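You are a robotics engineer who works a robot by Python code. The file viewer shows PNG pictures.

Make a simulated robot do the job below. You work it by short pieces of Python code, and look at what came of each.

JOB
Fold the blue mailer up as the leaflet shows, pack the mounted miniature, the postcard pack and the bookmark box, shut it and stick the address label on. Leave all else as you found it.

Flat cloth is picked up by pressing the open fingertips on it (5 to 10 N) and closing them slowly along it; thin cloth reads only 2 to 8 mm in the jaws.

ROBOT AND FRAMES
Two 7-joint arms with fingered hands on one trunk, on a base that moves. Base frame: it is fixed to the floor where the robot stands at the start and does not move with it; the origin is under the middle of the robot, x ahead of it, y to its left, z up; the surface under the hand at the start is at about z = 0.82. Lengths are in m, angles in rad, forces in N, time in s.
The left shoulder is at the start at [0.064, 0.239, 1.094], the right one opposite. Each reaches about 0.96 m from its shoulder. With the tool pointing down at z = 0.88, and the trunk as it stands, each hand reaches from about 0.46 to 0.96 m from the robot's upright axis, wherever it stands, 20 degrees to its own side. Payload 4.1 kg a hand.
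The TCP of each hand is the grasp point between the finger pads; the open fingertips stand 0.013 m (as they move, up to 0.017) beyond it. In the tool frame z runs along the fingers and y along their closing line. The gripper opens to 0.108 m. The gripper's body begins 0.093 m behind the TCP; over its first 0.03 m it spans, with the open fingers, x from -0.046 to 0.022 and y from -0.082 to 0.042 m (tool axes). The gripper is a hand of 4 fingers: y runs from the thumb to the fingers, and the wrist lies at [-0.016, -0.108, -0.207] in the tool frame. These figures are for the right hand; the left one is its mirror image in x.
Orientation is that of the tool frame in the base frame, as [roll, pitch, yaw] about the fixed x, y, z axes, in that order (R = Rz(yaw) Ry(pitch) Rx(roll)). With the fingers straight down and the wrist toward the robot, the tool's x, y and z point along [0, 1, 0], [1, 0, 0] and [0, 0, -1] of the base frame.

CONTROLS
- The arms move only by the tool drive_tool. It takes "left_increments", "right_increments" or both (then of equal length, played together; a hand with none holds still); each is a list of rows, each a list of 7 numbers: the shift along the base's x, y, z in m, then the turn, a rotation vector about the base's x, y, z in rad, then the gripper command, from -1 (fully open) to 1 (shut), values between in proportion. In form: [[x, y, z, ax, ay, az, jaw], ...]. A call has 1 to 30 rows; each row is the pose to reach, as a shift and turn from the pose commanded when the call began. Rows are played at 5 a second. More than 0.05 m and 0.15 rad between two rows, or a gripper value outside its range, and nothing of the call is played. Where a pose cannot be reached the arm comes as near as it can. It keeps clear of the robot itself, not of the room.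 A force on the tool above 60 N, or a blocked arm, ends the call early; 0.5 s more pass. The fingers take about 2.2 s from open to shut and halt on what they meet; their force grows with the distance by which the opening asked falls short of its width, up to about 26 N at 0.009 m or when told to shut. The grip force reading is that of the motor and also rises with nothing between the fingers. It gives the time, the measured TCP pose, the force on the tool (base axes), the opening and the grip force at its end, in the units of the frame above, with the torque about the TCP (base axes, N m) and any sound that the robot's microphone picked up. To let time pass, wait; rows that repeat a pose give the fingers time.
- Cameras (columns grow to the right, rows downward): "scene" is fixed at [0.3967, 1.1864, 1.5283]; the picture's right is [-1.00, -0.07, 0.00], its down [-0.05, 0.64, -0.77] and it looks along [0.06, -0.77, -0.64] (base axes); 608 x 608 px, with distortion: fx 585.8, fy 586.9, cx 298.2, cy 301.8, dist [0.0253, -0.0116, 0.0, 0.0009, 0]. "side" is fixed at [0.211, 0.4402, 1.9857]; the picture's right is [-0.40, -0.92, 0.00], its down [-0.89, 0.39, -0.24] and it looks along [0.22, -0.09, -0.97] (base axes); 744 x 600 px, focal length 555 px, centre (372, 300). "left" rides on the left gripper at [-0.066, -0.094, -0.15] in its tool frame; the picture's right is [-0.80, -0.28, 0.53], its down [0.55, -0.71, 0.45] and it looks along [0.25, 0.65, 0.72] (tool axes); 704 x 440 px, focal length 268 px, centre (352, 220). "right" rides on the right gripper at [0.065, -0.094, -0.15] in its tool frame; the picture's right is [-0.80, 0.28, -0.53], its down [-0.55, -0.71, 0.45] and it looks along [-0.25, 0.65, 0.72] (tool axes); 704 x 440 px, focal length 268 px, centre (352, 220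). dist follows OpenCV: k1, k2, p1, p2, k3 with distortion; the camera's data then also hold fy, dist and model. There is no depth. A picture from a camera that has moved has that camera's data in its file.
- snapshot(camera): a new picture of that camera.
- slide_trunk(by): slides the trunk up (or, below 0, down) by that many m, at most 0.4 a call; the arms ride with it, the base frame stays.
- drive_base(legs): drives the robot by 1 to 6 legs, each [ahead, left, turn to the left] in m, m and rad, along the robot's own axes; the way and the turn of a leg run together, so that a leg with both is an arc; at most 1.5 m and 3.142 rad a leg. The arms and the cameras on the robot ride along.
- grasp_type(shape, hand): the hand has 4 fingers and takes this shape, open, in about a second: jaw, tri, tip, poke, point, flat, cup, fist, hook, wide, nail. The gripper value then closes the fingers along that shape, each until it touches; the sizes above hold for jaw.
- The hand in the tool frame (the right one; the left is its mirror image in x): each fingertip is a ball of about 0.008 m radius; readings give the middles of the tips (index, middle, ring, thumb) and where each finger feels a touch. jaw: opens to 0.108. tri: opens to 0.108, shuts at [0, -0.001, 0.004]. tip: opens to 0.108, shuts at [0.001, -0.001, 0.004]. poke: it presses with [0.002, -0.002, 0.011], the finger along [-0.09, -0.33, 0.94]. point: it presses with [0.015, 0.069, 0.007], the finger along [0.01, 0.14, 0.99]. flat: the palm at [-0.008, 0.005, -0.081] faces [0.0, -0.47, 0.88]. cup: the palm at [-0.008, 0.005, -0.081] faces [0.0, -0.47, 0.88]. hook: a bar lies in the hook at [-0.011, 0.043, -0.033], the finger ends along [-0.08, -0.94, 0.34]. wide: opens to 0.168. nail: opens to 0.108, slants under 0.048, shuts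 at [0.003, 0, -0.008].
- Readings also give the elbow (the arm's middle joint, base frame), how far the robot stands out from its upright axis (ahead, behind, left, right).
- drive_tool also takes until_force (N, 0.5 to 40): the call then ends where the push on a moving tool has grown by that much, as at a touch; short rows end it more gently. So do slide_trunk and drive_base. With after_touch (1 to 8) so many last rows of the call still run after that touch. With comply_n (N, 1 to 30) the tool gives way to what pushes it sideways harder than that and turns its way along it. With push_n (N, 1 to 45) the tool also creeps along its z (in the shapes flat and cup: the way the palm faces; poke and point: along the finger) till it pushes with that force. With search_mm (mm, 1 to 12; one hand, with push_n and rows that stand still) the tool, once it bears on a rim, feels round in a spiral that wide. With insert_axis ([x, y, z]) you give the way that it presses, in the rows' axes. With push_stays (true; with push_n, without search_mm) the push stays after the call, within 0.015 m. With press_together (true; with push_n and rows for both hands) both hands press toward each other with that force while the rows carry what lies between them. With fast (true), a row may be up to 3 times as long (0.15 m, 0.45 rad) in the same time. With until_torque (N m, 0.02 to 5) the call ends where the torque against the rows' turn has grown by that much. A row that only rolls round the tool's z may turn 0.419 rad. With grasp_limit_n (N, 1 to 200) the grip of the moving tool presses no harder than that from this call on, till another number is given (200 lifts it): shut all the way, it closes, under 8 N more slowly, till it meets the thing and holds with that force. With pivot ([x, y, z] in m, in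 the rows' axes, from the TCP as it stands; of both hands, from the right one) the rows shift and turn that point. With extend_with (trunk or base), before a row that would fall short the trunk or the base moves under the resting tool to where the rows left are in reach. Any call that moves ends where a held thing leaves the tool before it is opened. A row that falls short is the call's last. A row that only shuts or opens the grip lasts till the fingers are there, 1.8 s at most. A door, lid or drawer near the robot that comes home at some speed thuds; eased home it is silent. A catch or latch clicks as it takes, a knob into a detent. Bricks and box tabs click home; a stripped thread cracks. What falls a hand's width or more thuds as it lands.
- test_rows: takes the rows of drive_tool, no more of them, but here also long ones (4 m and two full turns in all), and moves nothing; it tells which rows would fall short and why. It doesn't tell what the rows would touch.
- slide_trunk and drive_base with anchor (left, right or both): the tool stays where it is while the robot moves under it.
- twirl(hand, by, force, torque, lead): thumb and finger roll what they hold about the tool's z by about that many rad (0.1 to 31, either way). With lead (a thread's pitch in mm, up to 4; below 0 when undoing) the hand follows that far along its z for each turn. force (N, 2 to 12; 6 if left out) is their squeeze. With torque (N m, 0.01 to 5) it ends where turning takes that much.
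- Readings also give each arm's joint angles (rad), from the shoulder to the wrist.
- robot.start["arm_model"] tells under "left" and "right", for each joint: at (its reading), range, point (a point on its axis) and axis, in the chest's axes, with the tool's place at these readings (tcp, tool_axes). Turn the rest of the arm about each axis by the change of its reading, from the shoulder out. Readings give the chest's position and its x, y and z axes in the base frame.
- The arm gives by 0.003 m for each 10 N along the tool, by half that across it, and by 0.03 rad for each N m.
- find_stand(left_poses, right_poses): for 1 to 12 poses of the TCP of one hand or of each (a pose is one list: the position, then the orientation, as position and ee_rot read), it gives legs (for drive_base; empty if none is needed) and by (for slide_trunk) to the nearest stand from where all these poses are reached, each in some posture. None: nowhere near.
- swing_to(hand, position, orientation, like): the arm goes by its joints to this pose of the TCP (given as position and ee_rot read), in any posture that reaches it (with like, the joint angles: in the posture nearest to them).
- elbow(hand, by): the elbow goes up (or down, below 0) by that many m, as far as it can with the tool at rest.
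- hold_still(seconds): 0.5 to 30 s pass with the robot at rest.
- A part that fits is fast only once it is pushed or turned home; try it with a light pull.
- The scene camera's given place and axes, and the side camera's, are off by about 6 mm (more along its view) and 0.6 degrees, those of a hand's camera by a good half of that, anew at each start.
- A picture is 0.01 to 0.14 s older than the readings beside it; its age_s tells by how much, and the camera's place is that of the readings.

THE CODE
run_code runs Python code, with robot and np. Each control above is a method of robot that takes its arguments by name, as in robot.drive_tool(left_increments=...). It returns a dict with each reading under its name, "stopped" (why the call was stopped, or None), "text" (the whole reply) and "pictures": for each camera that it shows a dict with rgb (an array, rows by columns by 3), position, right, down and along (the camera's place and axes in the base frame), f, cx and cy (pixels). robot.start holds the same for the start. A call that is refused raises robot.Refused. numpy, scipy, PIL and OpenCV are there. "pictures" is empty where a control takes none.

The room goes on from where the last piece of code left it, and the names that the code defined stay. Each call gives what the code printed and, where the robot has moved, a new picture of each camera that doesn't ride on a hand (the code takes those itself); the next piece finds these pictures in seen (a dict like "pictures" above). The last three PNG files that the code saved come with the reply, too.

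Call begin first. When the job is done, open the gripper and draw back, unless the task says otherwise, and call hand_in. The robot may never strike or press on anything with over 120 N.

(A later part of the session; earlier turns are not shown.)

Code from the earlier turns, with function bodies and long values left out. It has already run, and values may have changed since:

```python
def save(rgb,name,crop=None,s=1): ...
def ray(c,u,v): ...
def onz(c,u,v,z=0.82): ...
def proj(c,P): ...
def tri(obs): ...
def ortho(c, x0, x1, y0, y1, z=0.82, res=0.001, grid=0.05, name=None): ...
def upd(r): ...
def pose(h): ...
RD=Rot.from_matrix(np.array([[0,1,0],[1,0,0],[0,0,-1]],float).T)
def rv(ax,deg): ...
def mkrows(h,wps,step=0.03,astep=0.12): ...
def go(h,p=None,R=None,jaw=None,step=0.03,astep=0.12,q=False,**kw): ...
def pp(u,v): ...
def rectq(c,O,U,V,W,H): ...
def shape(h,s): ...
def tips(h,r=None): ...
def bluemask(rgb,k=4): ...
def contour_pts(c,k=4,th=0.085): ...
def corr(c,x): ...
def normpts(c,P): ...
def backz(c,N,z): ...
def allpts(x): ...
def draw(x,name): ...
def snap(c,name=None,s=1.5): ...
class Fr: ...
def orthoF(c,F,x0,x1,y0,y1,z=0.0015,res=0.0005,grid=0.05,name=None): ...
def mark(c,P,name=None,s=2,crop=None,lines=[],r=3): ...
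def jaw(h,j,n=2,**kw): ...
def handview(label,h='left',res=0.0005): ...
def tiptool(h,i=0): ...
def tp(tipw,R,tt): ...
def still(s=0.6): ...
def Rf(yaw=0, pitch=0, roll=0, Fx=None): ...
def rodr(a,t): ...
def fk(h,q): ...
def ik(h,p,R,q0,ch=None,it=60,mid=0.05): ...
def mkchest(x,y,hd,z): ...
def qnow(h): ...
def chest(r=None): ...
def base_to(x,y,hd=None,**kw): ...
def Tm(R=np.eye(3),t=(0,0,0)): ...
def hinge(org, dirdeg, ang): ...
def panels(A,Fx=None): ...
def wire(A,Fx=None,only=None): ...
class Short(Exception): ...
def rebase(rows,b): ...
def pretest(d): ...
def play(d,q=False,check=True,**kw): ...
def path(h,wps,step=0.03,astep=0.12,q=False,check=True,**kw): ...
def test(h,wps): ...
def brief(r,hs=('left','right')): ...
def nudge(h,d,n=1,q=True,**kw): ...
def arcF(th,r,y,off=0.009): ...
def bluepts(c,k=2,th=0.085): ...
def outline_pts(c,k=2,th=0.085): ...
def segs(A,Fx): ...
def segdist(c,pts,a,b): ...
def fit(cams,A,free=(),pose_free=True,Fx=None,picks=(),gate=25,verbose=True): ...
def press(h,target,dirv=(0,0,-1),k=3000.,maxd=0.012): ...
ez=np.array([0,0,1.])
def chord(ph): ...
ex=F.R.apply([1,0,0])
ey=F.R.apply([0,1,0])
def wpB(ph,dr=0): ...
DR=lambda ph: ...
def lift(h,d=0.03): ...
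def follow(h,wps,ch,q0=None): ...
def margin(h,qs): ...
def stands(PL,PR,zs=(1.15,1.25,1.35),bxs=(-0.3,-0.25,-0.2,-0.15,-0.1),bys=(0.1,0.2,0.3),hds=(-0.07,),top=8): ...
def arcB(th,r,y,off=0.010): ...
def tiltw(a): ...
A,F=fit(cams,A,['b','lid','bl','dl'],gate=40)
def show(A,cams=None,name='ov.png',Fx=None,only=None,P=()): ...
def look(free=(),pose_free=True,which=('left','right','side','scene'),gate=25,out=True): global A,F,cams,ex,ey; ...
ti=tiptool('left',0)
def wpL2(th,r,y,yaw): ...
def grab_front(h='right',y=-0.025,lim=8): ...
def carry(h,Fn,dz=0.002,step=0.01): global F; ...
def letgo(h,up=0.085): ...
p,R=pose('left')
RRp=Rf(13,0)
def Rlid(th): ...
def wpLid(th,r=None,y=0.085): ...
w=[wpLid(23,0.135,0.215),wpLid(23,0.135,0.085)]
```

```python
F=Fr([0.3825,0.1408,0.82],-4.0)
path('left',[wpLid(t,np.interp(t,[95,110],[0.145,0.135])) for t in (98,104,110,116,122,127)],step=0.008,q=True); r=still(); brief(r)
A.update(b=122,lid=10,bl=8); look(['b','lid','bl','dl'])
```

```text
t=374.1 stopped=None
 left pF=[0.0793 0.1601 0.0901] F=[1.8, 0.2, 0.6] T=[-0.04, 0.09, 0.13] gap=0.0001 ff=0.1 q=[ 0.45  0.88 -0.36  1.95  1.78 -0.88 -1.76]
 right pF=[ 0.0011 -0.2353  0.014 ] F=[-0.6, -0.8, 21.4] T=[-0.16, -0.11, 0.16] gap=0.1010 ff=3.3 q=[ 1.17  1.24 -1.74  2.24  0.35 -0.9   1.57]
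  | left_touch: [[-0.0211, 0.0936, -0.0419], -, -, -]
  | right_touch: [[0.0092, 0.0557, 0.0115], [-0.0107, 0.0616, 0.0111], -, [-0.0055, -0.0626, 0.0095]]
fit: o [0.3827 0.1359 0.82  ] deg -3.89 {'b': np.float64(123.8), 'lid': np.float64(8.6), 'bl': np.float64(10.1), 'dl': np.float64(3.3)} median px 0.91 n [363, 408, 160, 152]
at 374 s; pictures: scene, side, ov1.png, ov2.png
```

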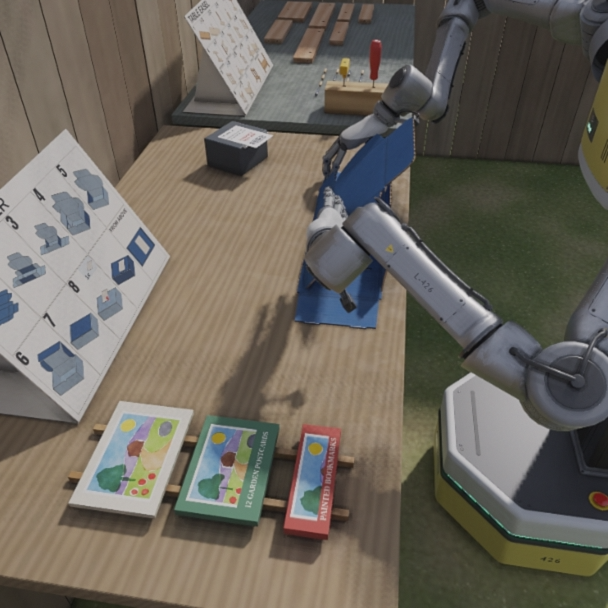

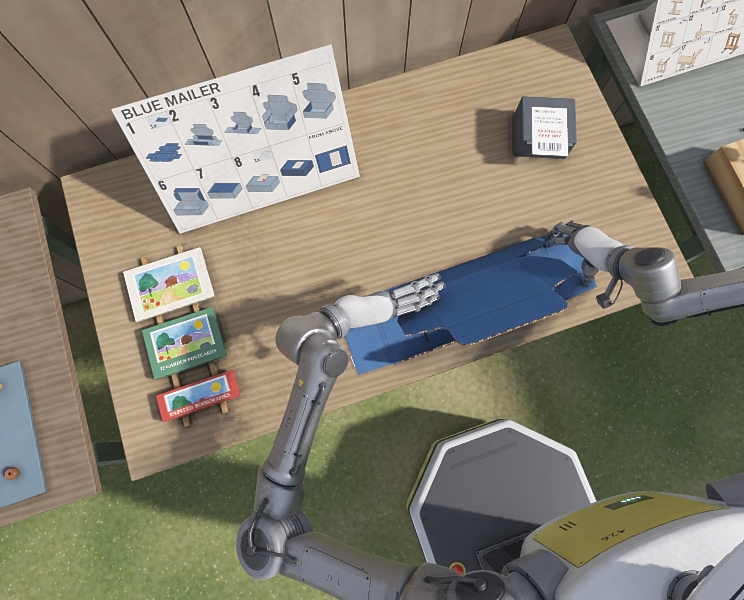

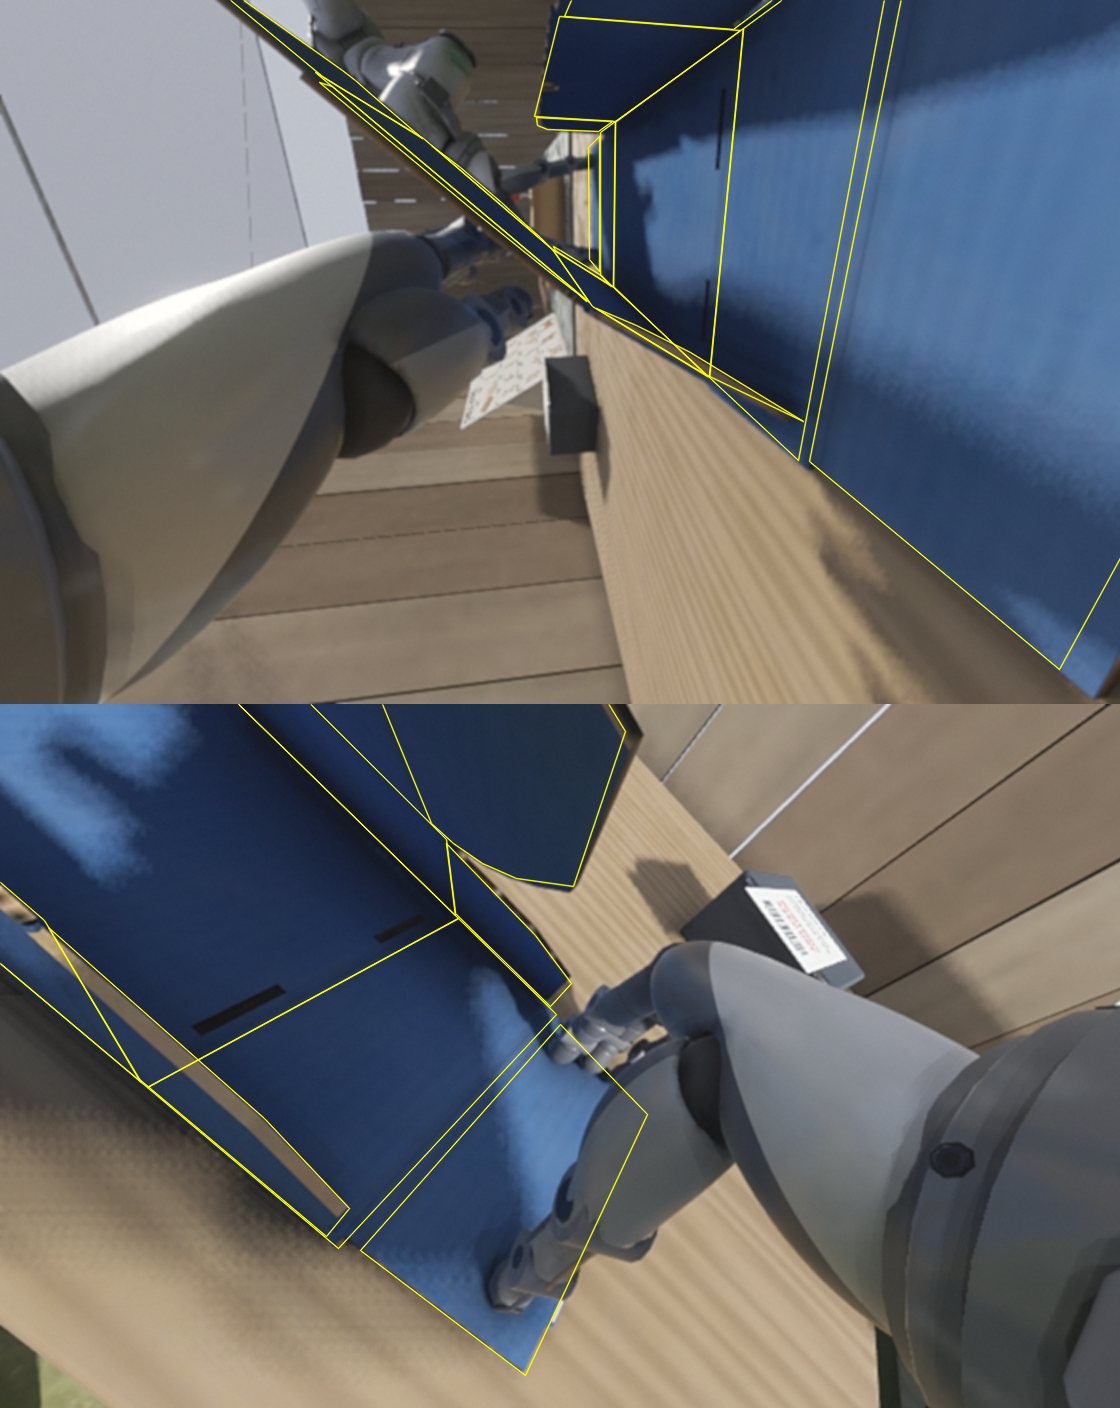

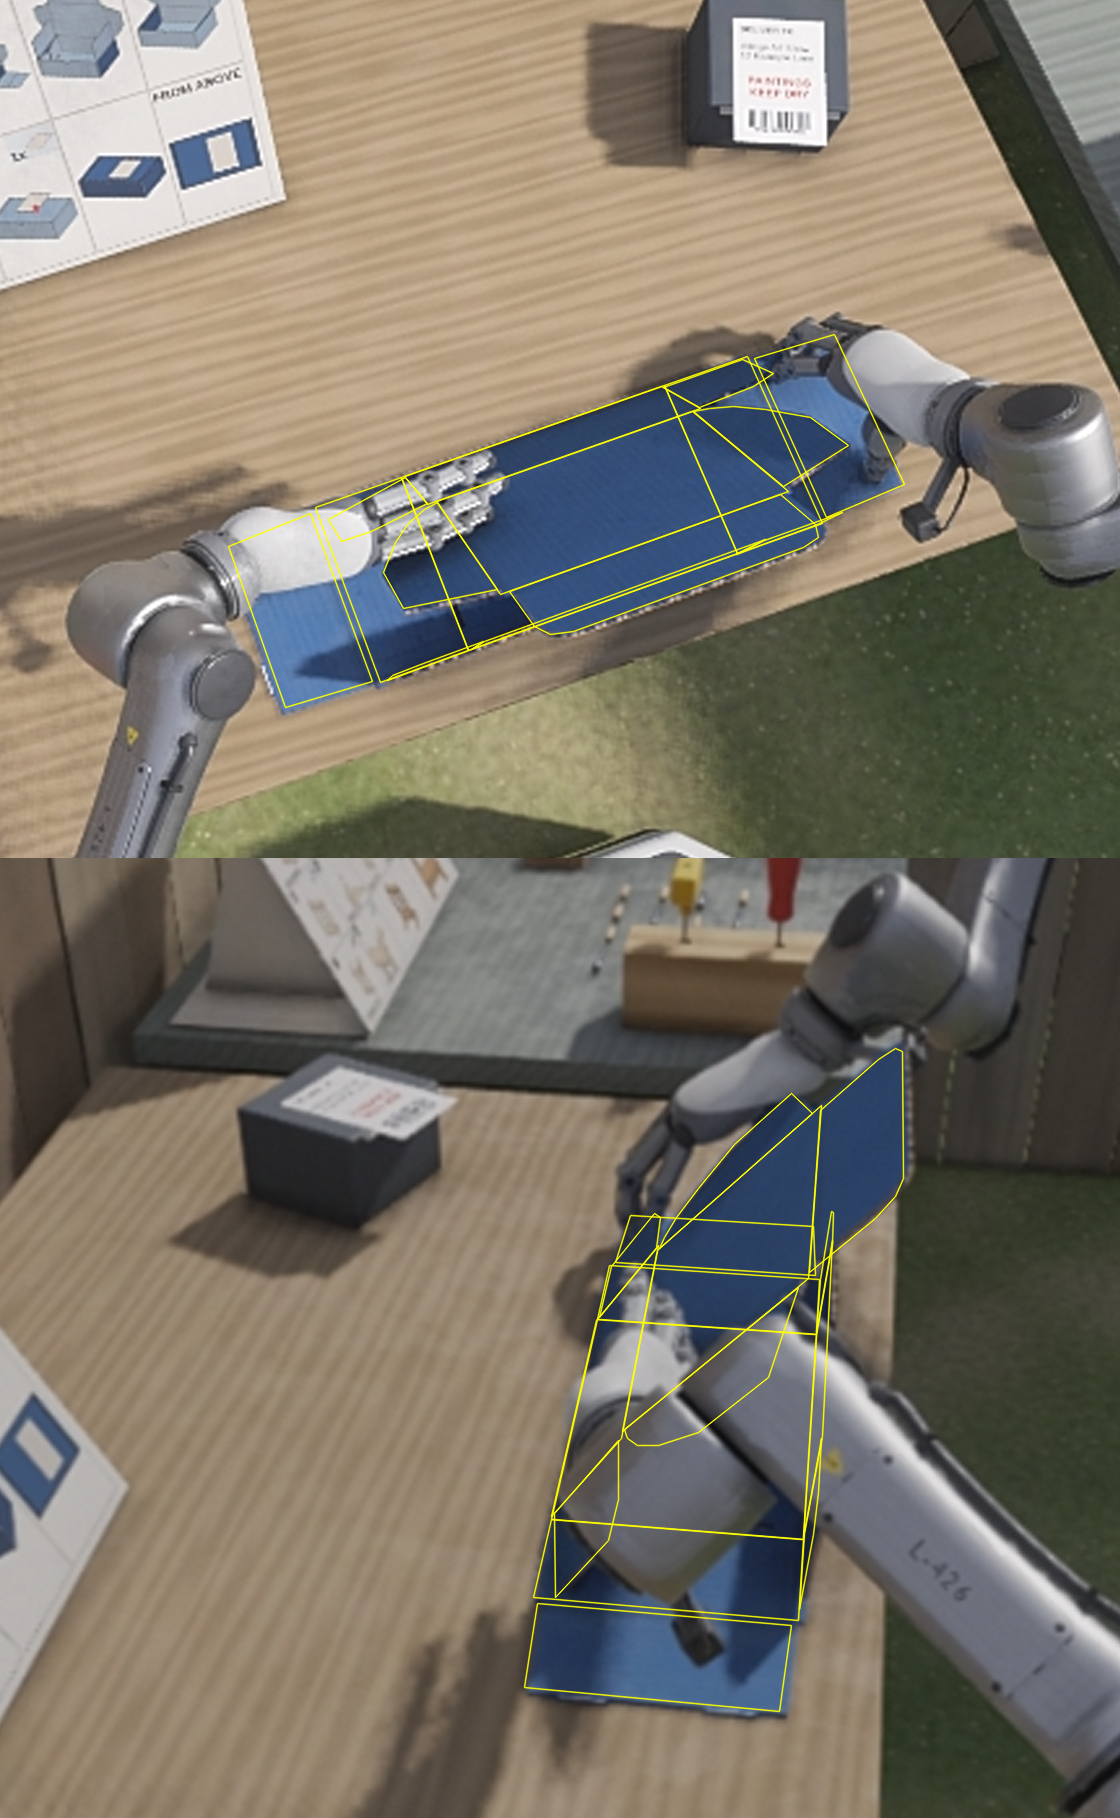

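```python
F=Fr([0.3815,0.140,0.82],-3.6)
path('left',[wpLid(t,0.135) for t in (118,108,98,88,80,74)],step=0.01,q=True); r=still(1.0); brief(r,['left'])
A.update(b=88,lid=0,bl=20); look(['b','lid','bl','dl','f'])
```

```text
t=378.2 stopped=None
 left pF=[0.1785 0.161  0.0672] F=[0.0, 0.2, -0.2] T=[0.03, -0.02, -0.01] gap=0.0001 ff=0.0 q=[ 0.83  0.72 -0.46  1.29  1.94 -1.23 -1.63]
  | right_touch: [[0.0073, 0.0543, 0.0118], [-0.0114, 0.0613, 0.0122], -, [-0.0055, -0.0627, 0.0101]]
fit: o [0.3827 0.1392 0.82  ] deg -3.73 {'b': np.float64(82.4), 'lid': np.float64(2.1), 'bl': np.float64(19.9), 'dl': np.float64(3.6), 'f': np.float64(86.4)} median px 0.56 n [349, 404, 252, 153]
at 378 s; pictures: scene, side, ov1.png, ov2.png
```

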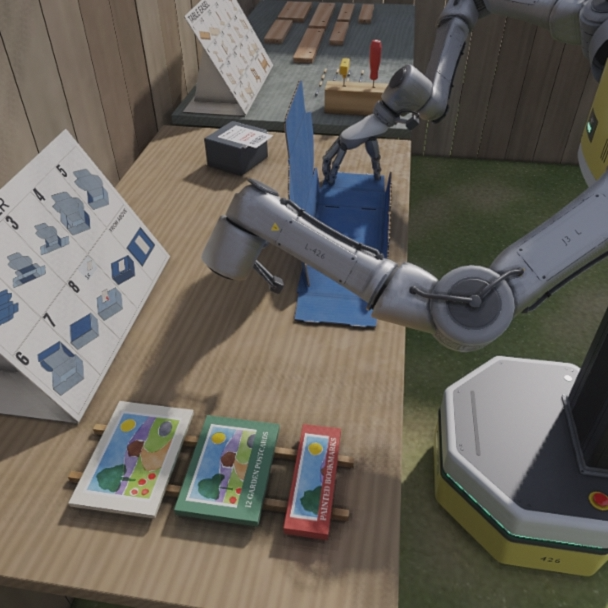

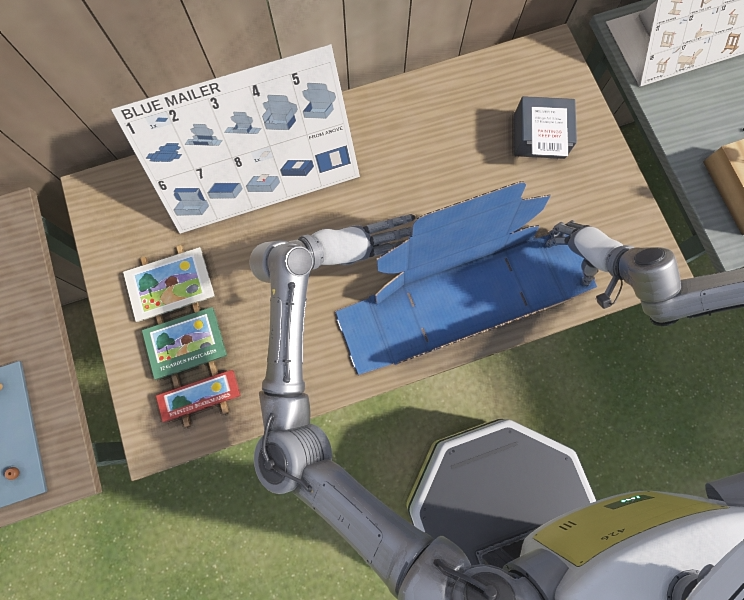

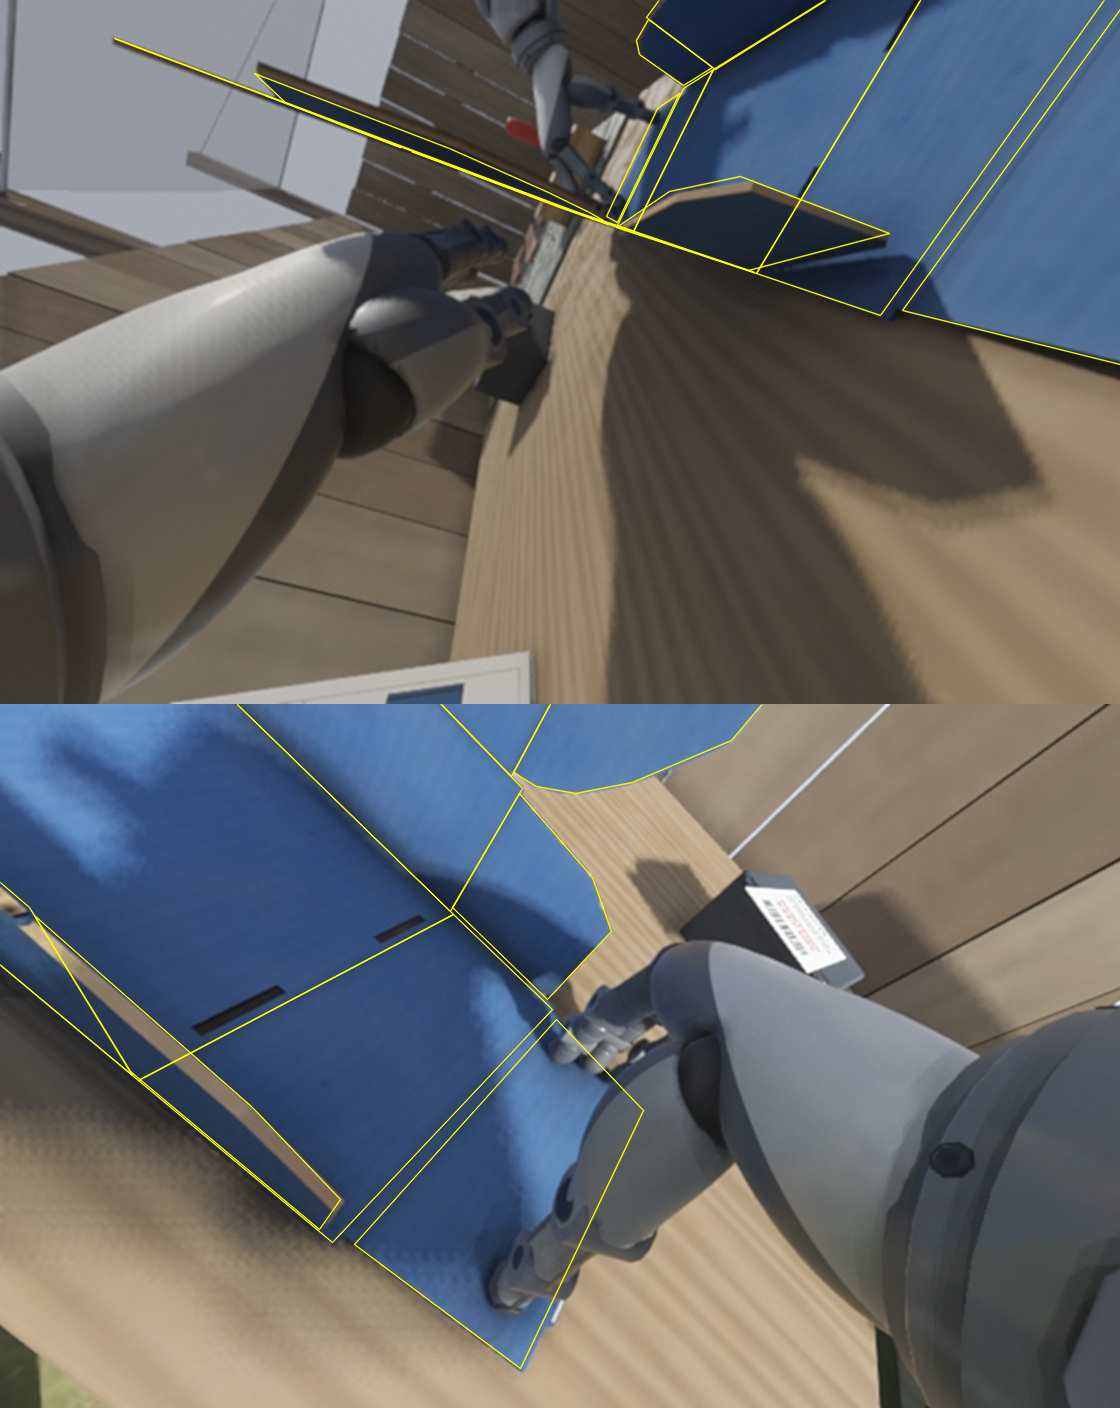

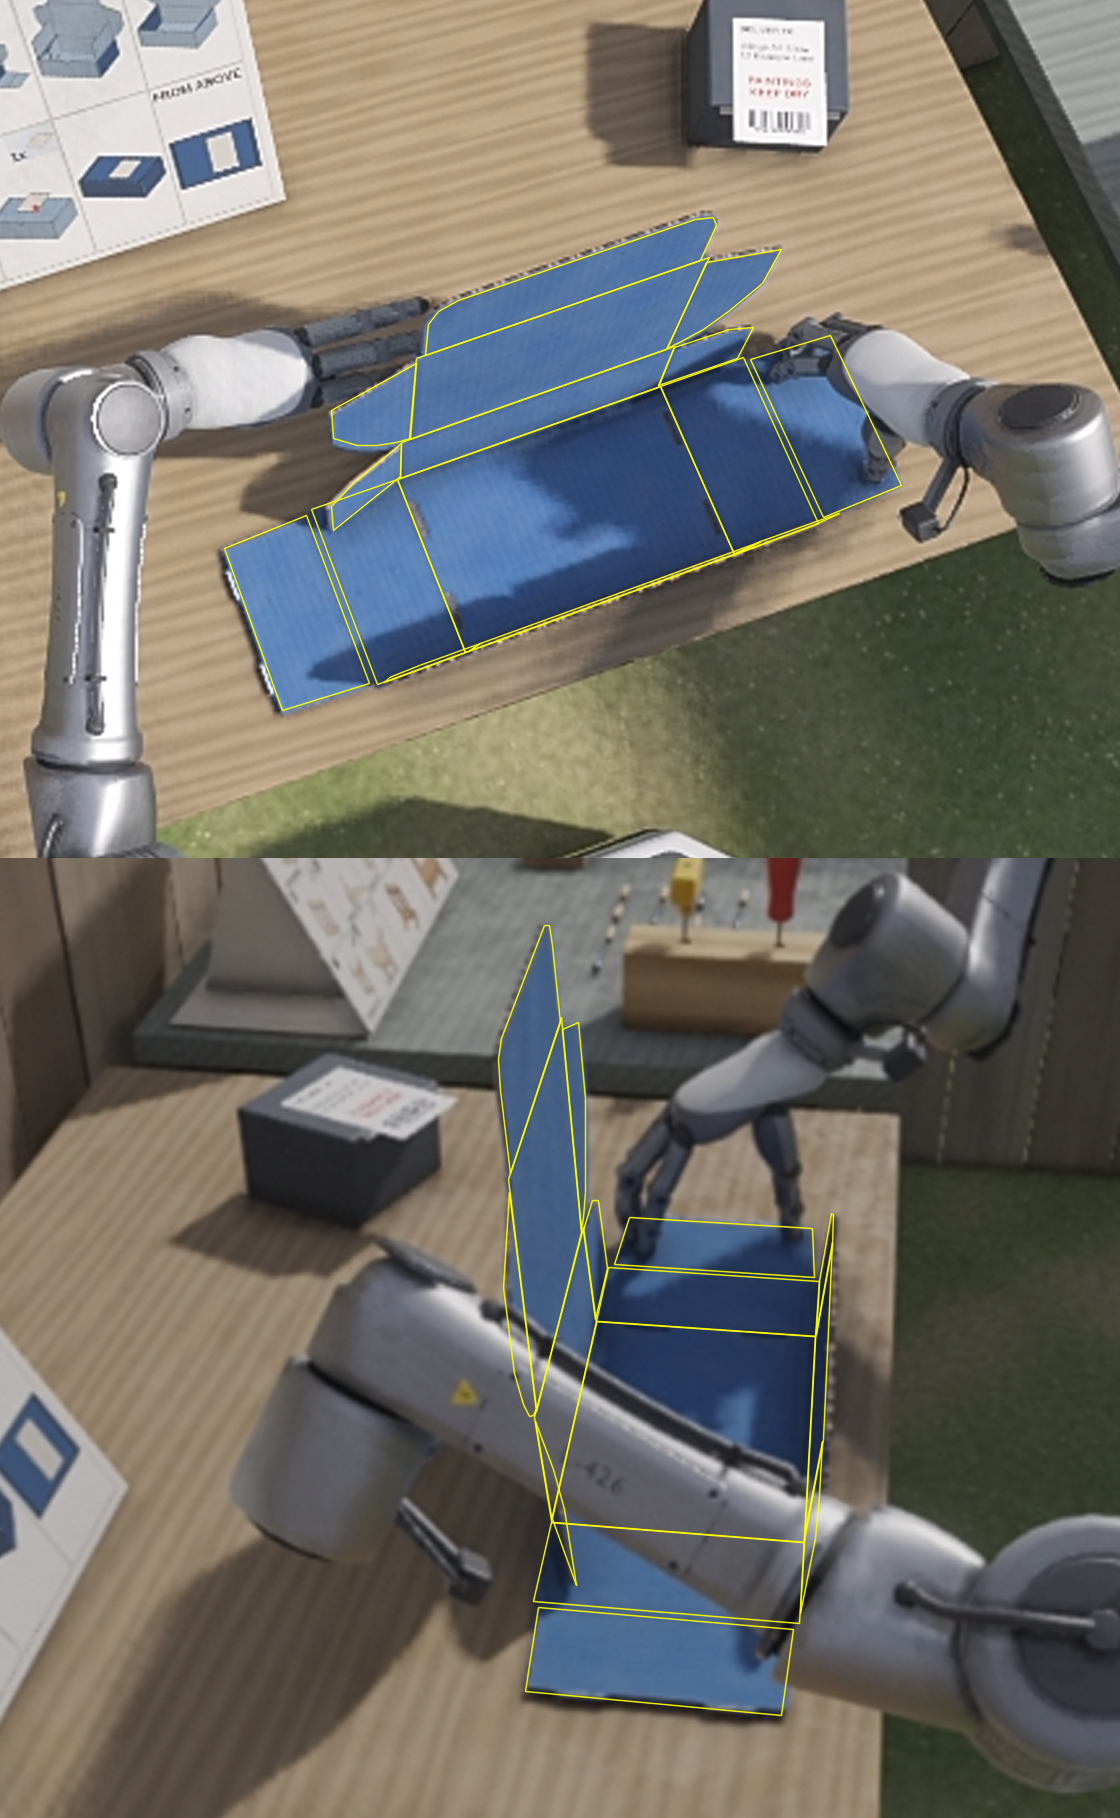

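```python
path('left',[wpLid(t,np.interp(t,[85,110],[0.142,0.132])) for t in (82,90,100,110,120,128,133,137)],step=0.008,q=True); r=still(1.0); brief(r,['left'])
path('left',[wpLid(t,0.135) for t in (128,118,108,98,88,80)],step=0.01,q=True); r=still(1.0); brief(r,['left'])
A.update(b=90,lid=2,bl=20); look(['b','lid','bl','dl','f'])
```

```text
t=383.8 stopped=None
 left pF=[0.0634 0.1626 0.0759] F=[1.6, -0.7, 1.0] T=[-0.07, 0.09, 0.07] gap=0.0001 ff=0.0 q=[ 0.4   0.9  -0.37  1.99  1.76 -0.84 -1.76]
  | left_touch: [[-0.0197, 0.1051, -0.0268], -, -, -]
  | right_touch: [[0.009, 0.0547, 0.012], [-0.0107, 0.0624, 0.0122], -, [-0.0053, -0.0624, 0.0098]]
t=387.9 stopped=None
 left pF=[0.1688 0.162  0.0769] F=[-0.6, -0.3, -0.7] T=[0.0, 0.0, 0.03] gap=0.0001 ff=0.0 q=[ 0.8   0.75 -0.46  1.39  1.93 -1.19 -1.63]
  | right_touch: [[0.0076, 0.0548, 0.0116], [-0.0111, 0.0619, 0.0124], -, [-0.0046, -0.0628, 0.0102]]
fit: o [0.3821 0.1389 0.82  ] deg -3.60 {'b': np.float64(98.5), 'lid': np.float64(2.1), 'bl': np.float64(13.6), 'dl': np.float64(-16.7), 'f': np.float64(86.4)} median px 0.65 n [339, 397, 195, 105]
at 388 s; pictures: scene, side, ov1.png, ov2.png
```

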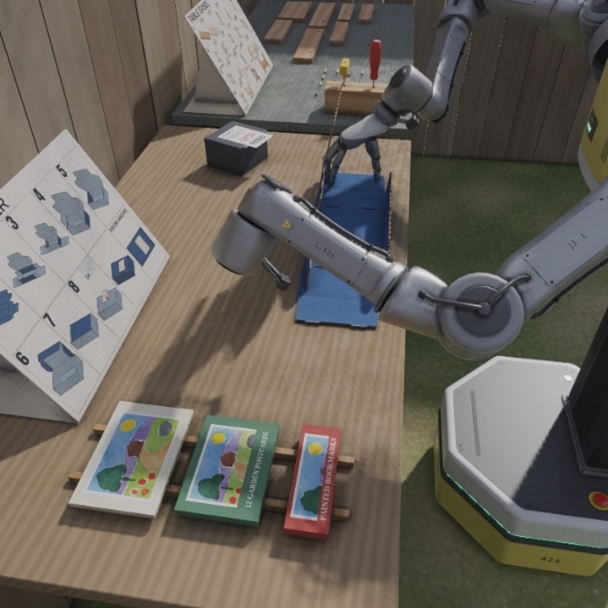

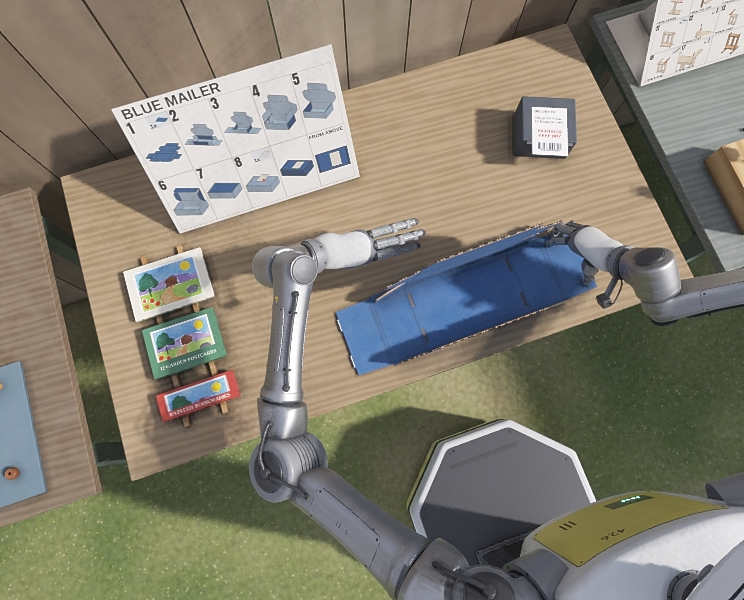

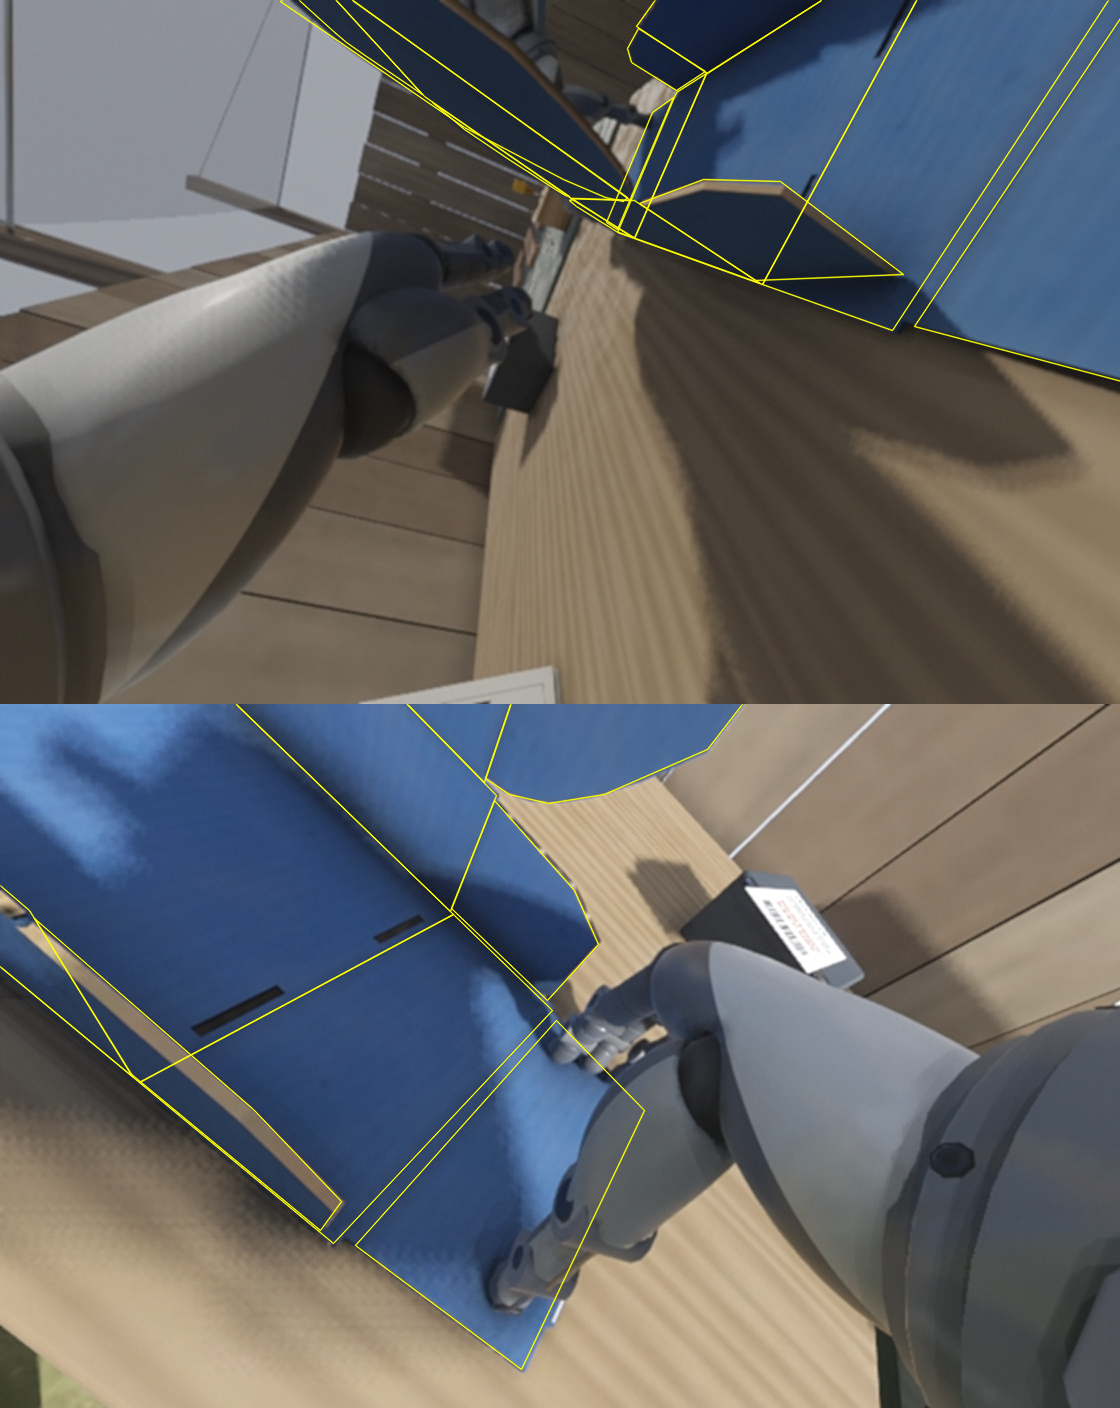

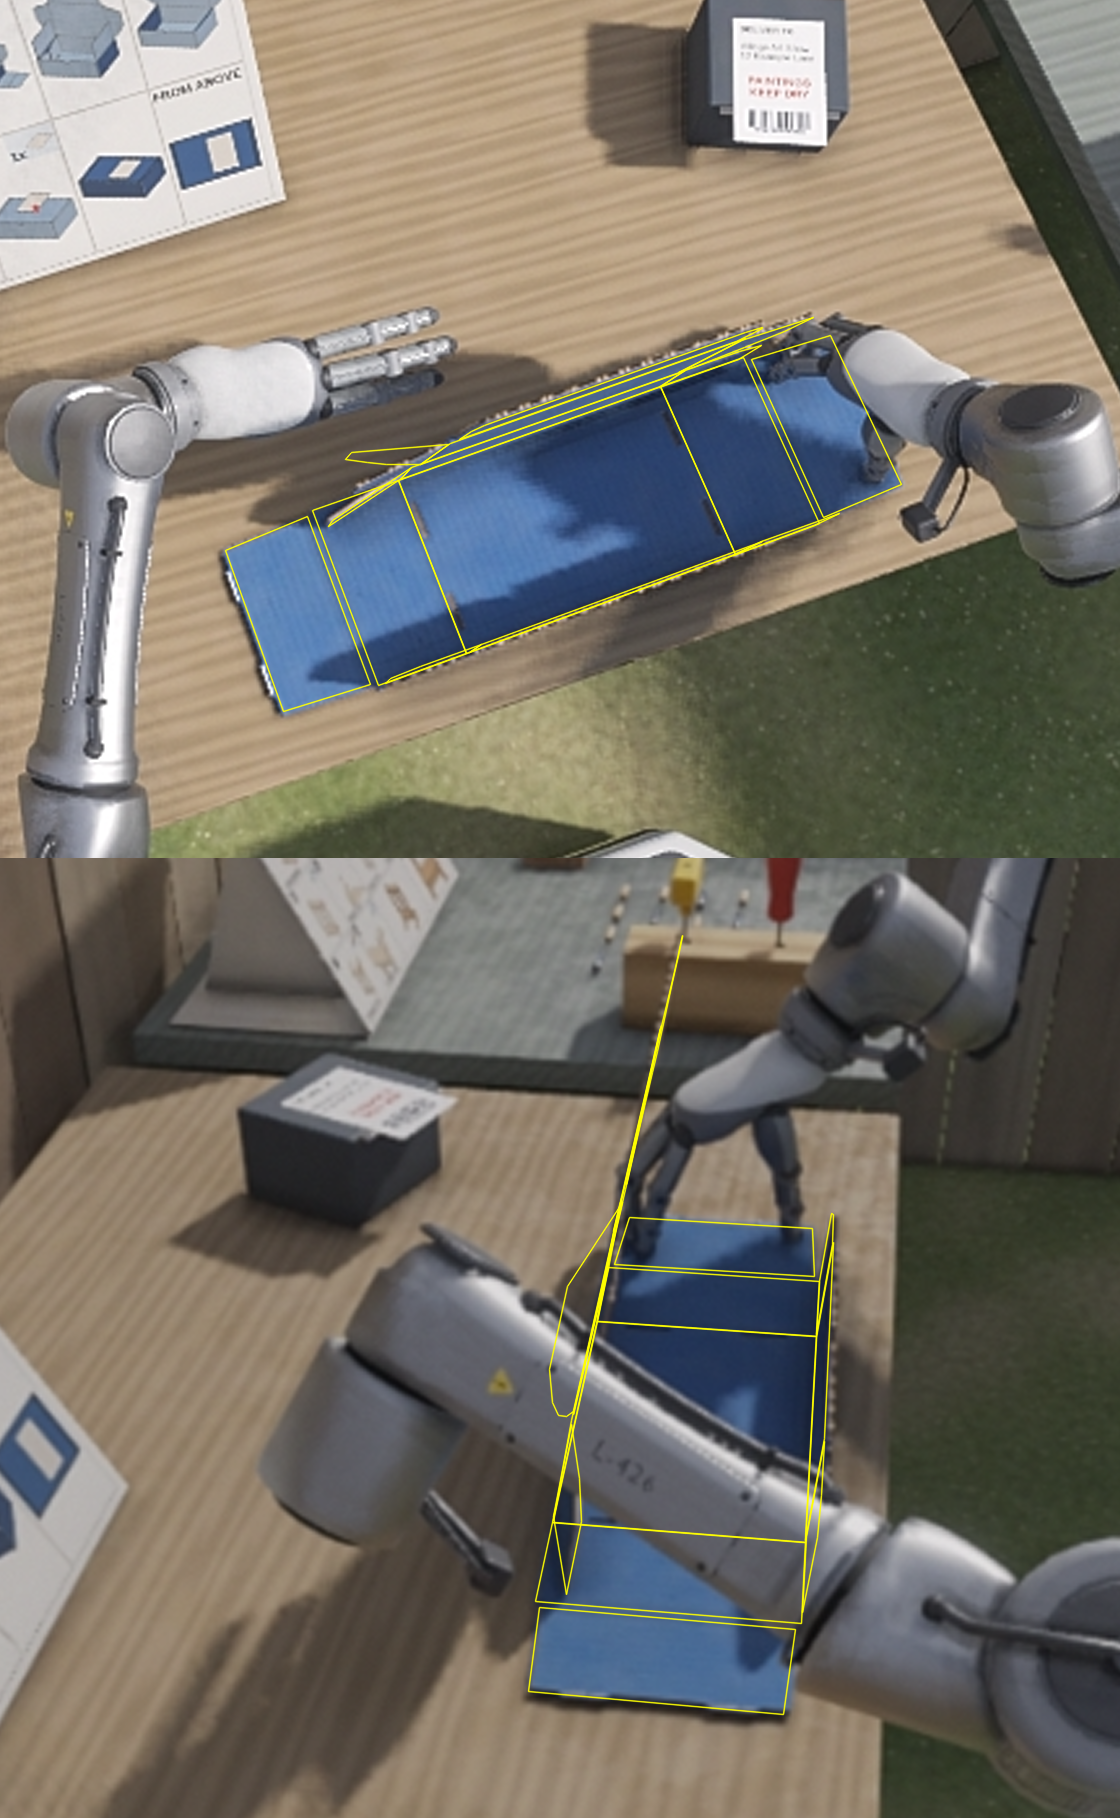

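```python
A['dl']=4
tg=tiptool('left',2); print(tg)
Rb=F.R*rv('z',-84)*rv('y',-28)*RD
def wpBk(th,r=0.135,y=0.08): return (tp(arcB(th,r,y,-0.011),Rb,tg),Rb)
p,R=pose('left')
path('left',[(p+ey*0.14,R),wpBk(110,0.135,0.23),wpBk(110)],step=0.015,q=True); r=still(); print(r.get('left_touch'))
path('left',[wpBk(t) for t in (100,92,84,76,70)],step=0.008,q=True); r=still(1.0); brief(r,['left'])
A['b']=72;A['lid']=-3; look(['b','lid'],pose_free=False,out=False)
path('left',[wpBk(t) for t in (80,90,100,108)],step=0.008,q=True); r=still(1.0)
A['b']=92;A['lid']=0; look(['b','lid','bl','dl','f'])
```

```text
[ 0.0355  0.106  -0.0253]
None
t=400.3 stopped=None
 left pF=[0.0715 0.1588 0.0625] F=[0.0, 0.0, 0.1] T=[-0.02, 0.01, -0.02] gap=0.0001 ff=0.1 q=[ 0.67  0.91 -0.56  1.67  2.03 -1.02 -1.01]
  | right_touch: [[0.0085, 0.0538, 0.0122], [-0.0118, 0.0619, 0.0124], -, [-0.0059, -0.0629, 0.0093]]
fit: o [0.3821 0.1389 0.82  ] deg -3.60 {'b': np.float64(72.9), 'lid': np.float64(-1.8)} median px 0.76 n [456, 411, 258, 152]
fit: o [0.3814 0.1392 0.82  ] deg -3.44 {'b': np.float64(82.6), 'lid': np.float64(-2.1), 'bl': np.float64(14.0), 'dl': np.float64(5.4), 'f': np.float64(86.6)} median px 0.54 n [381, 402, 209, 178]
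at 404 s; pictures: scene, side, ov1.png, ov2.png
```

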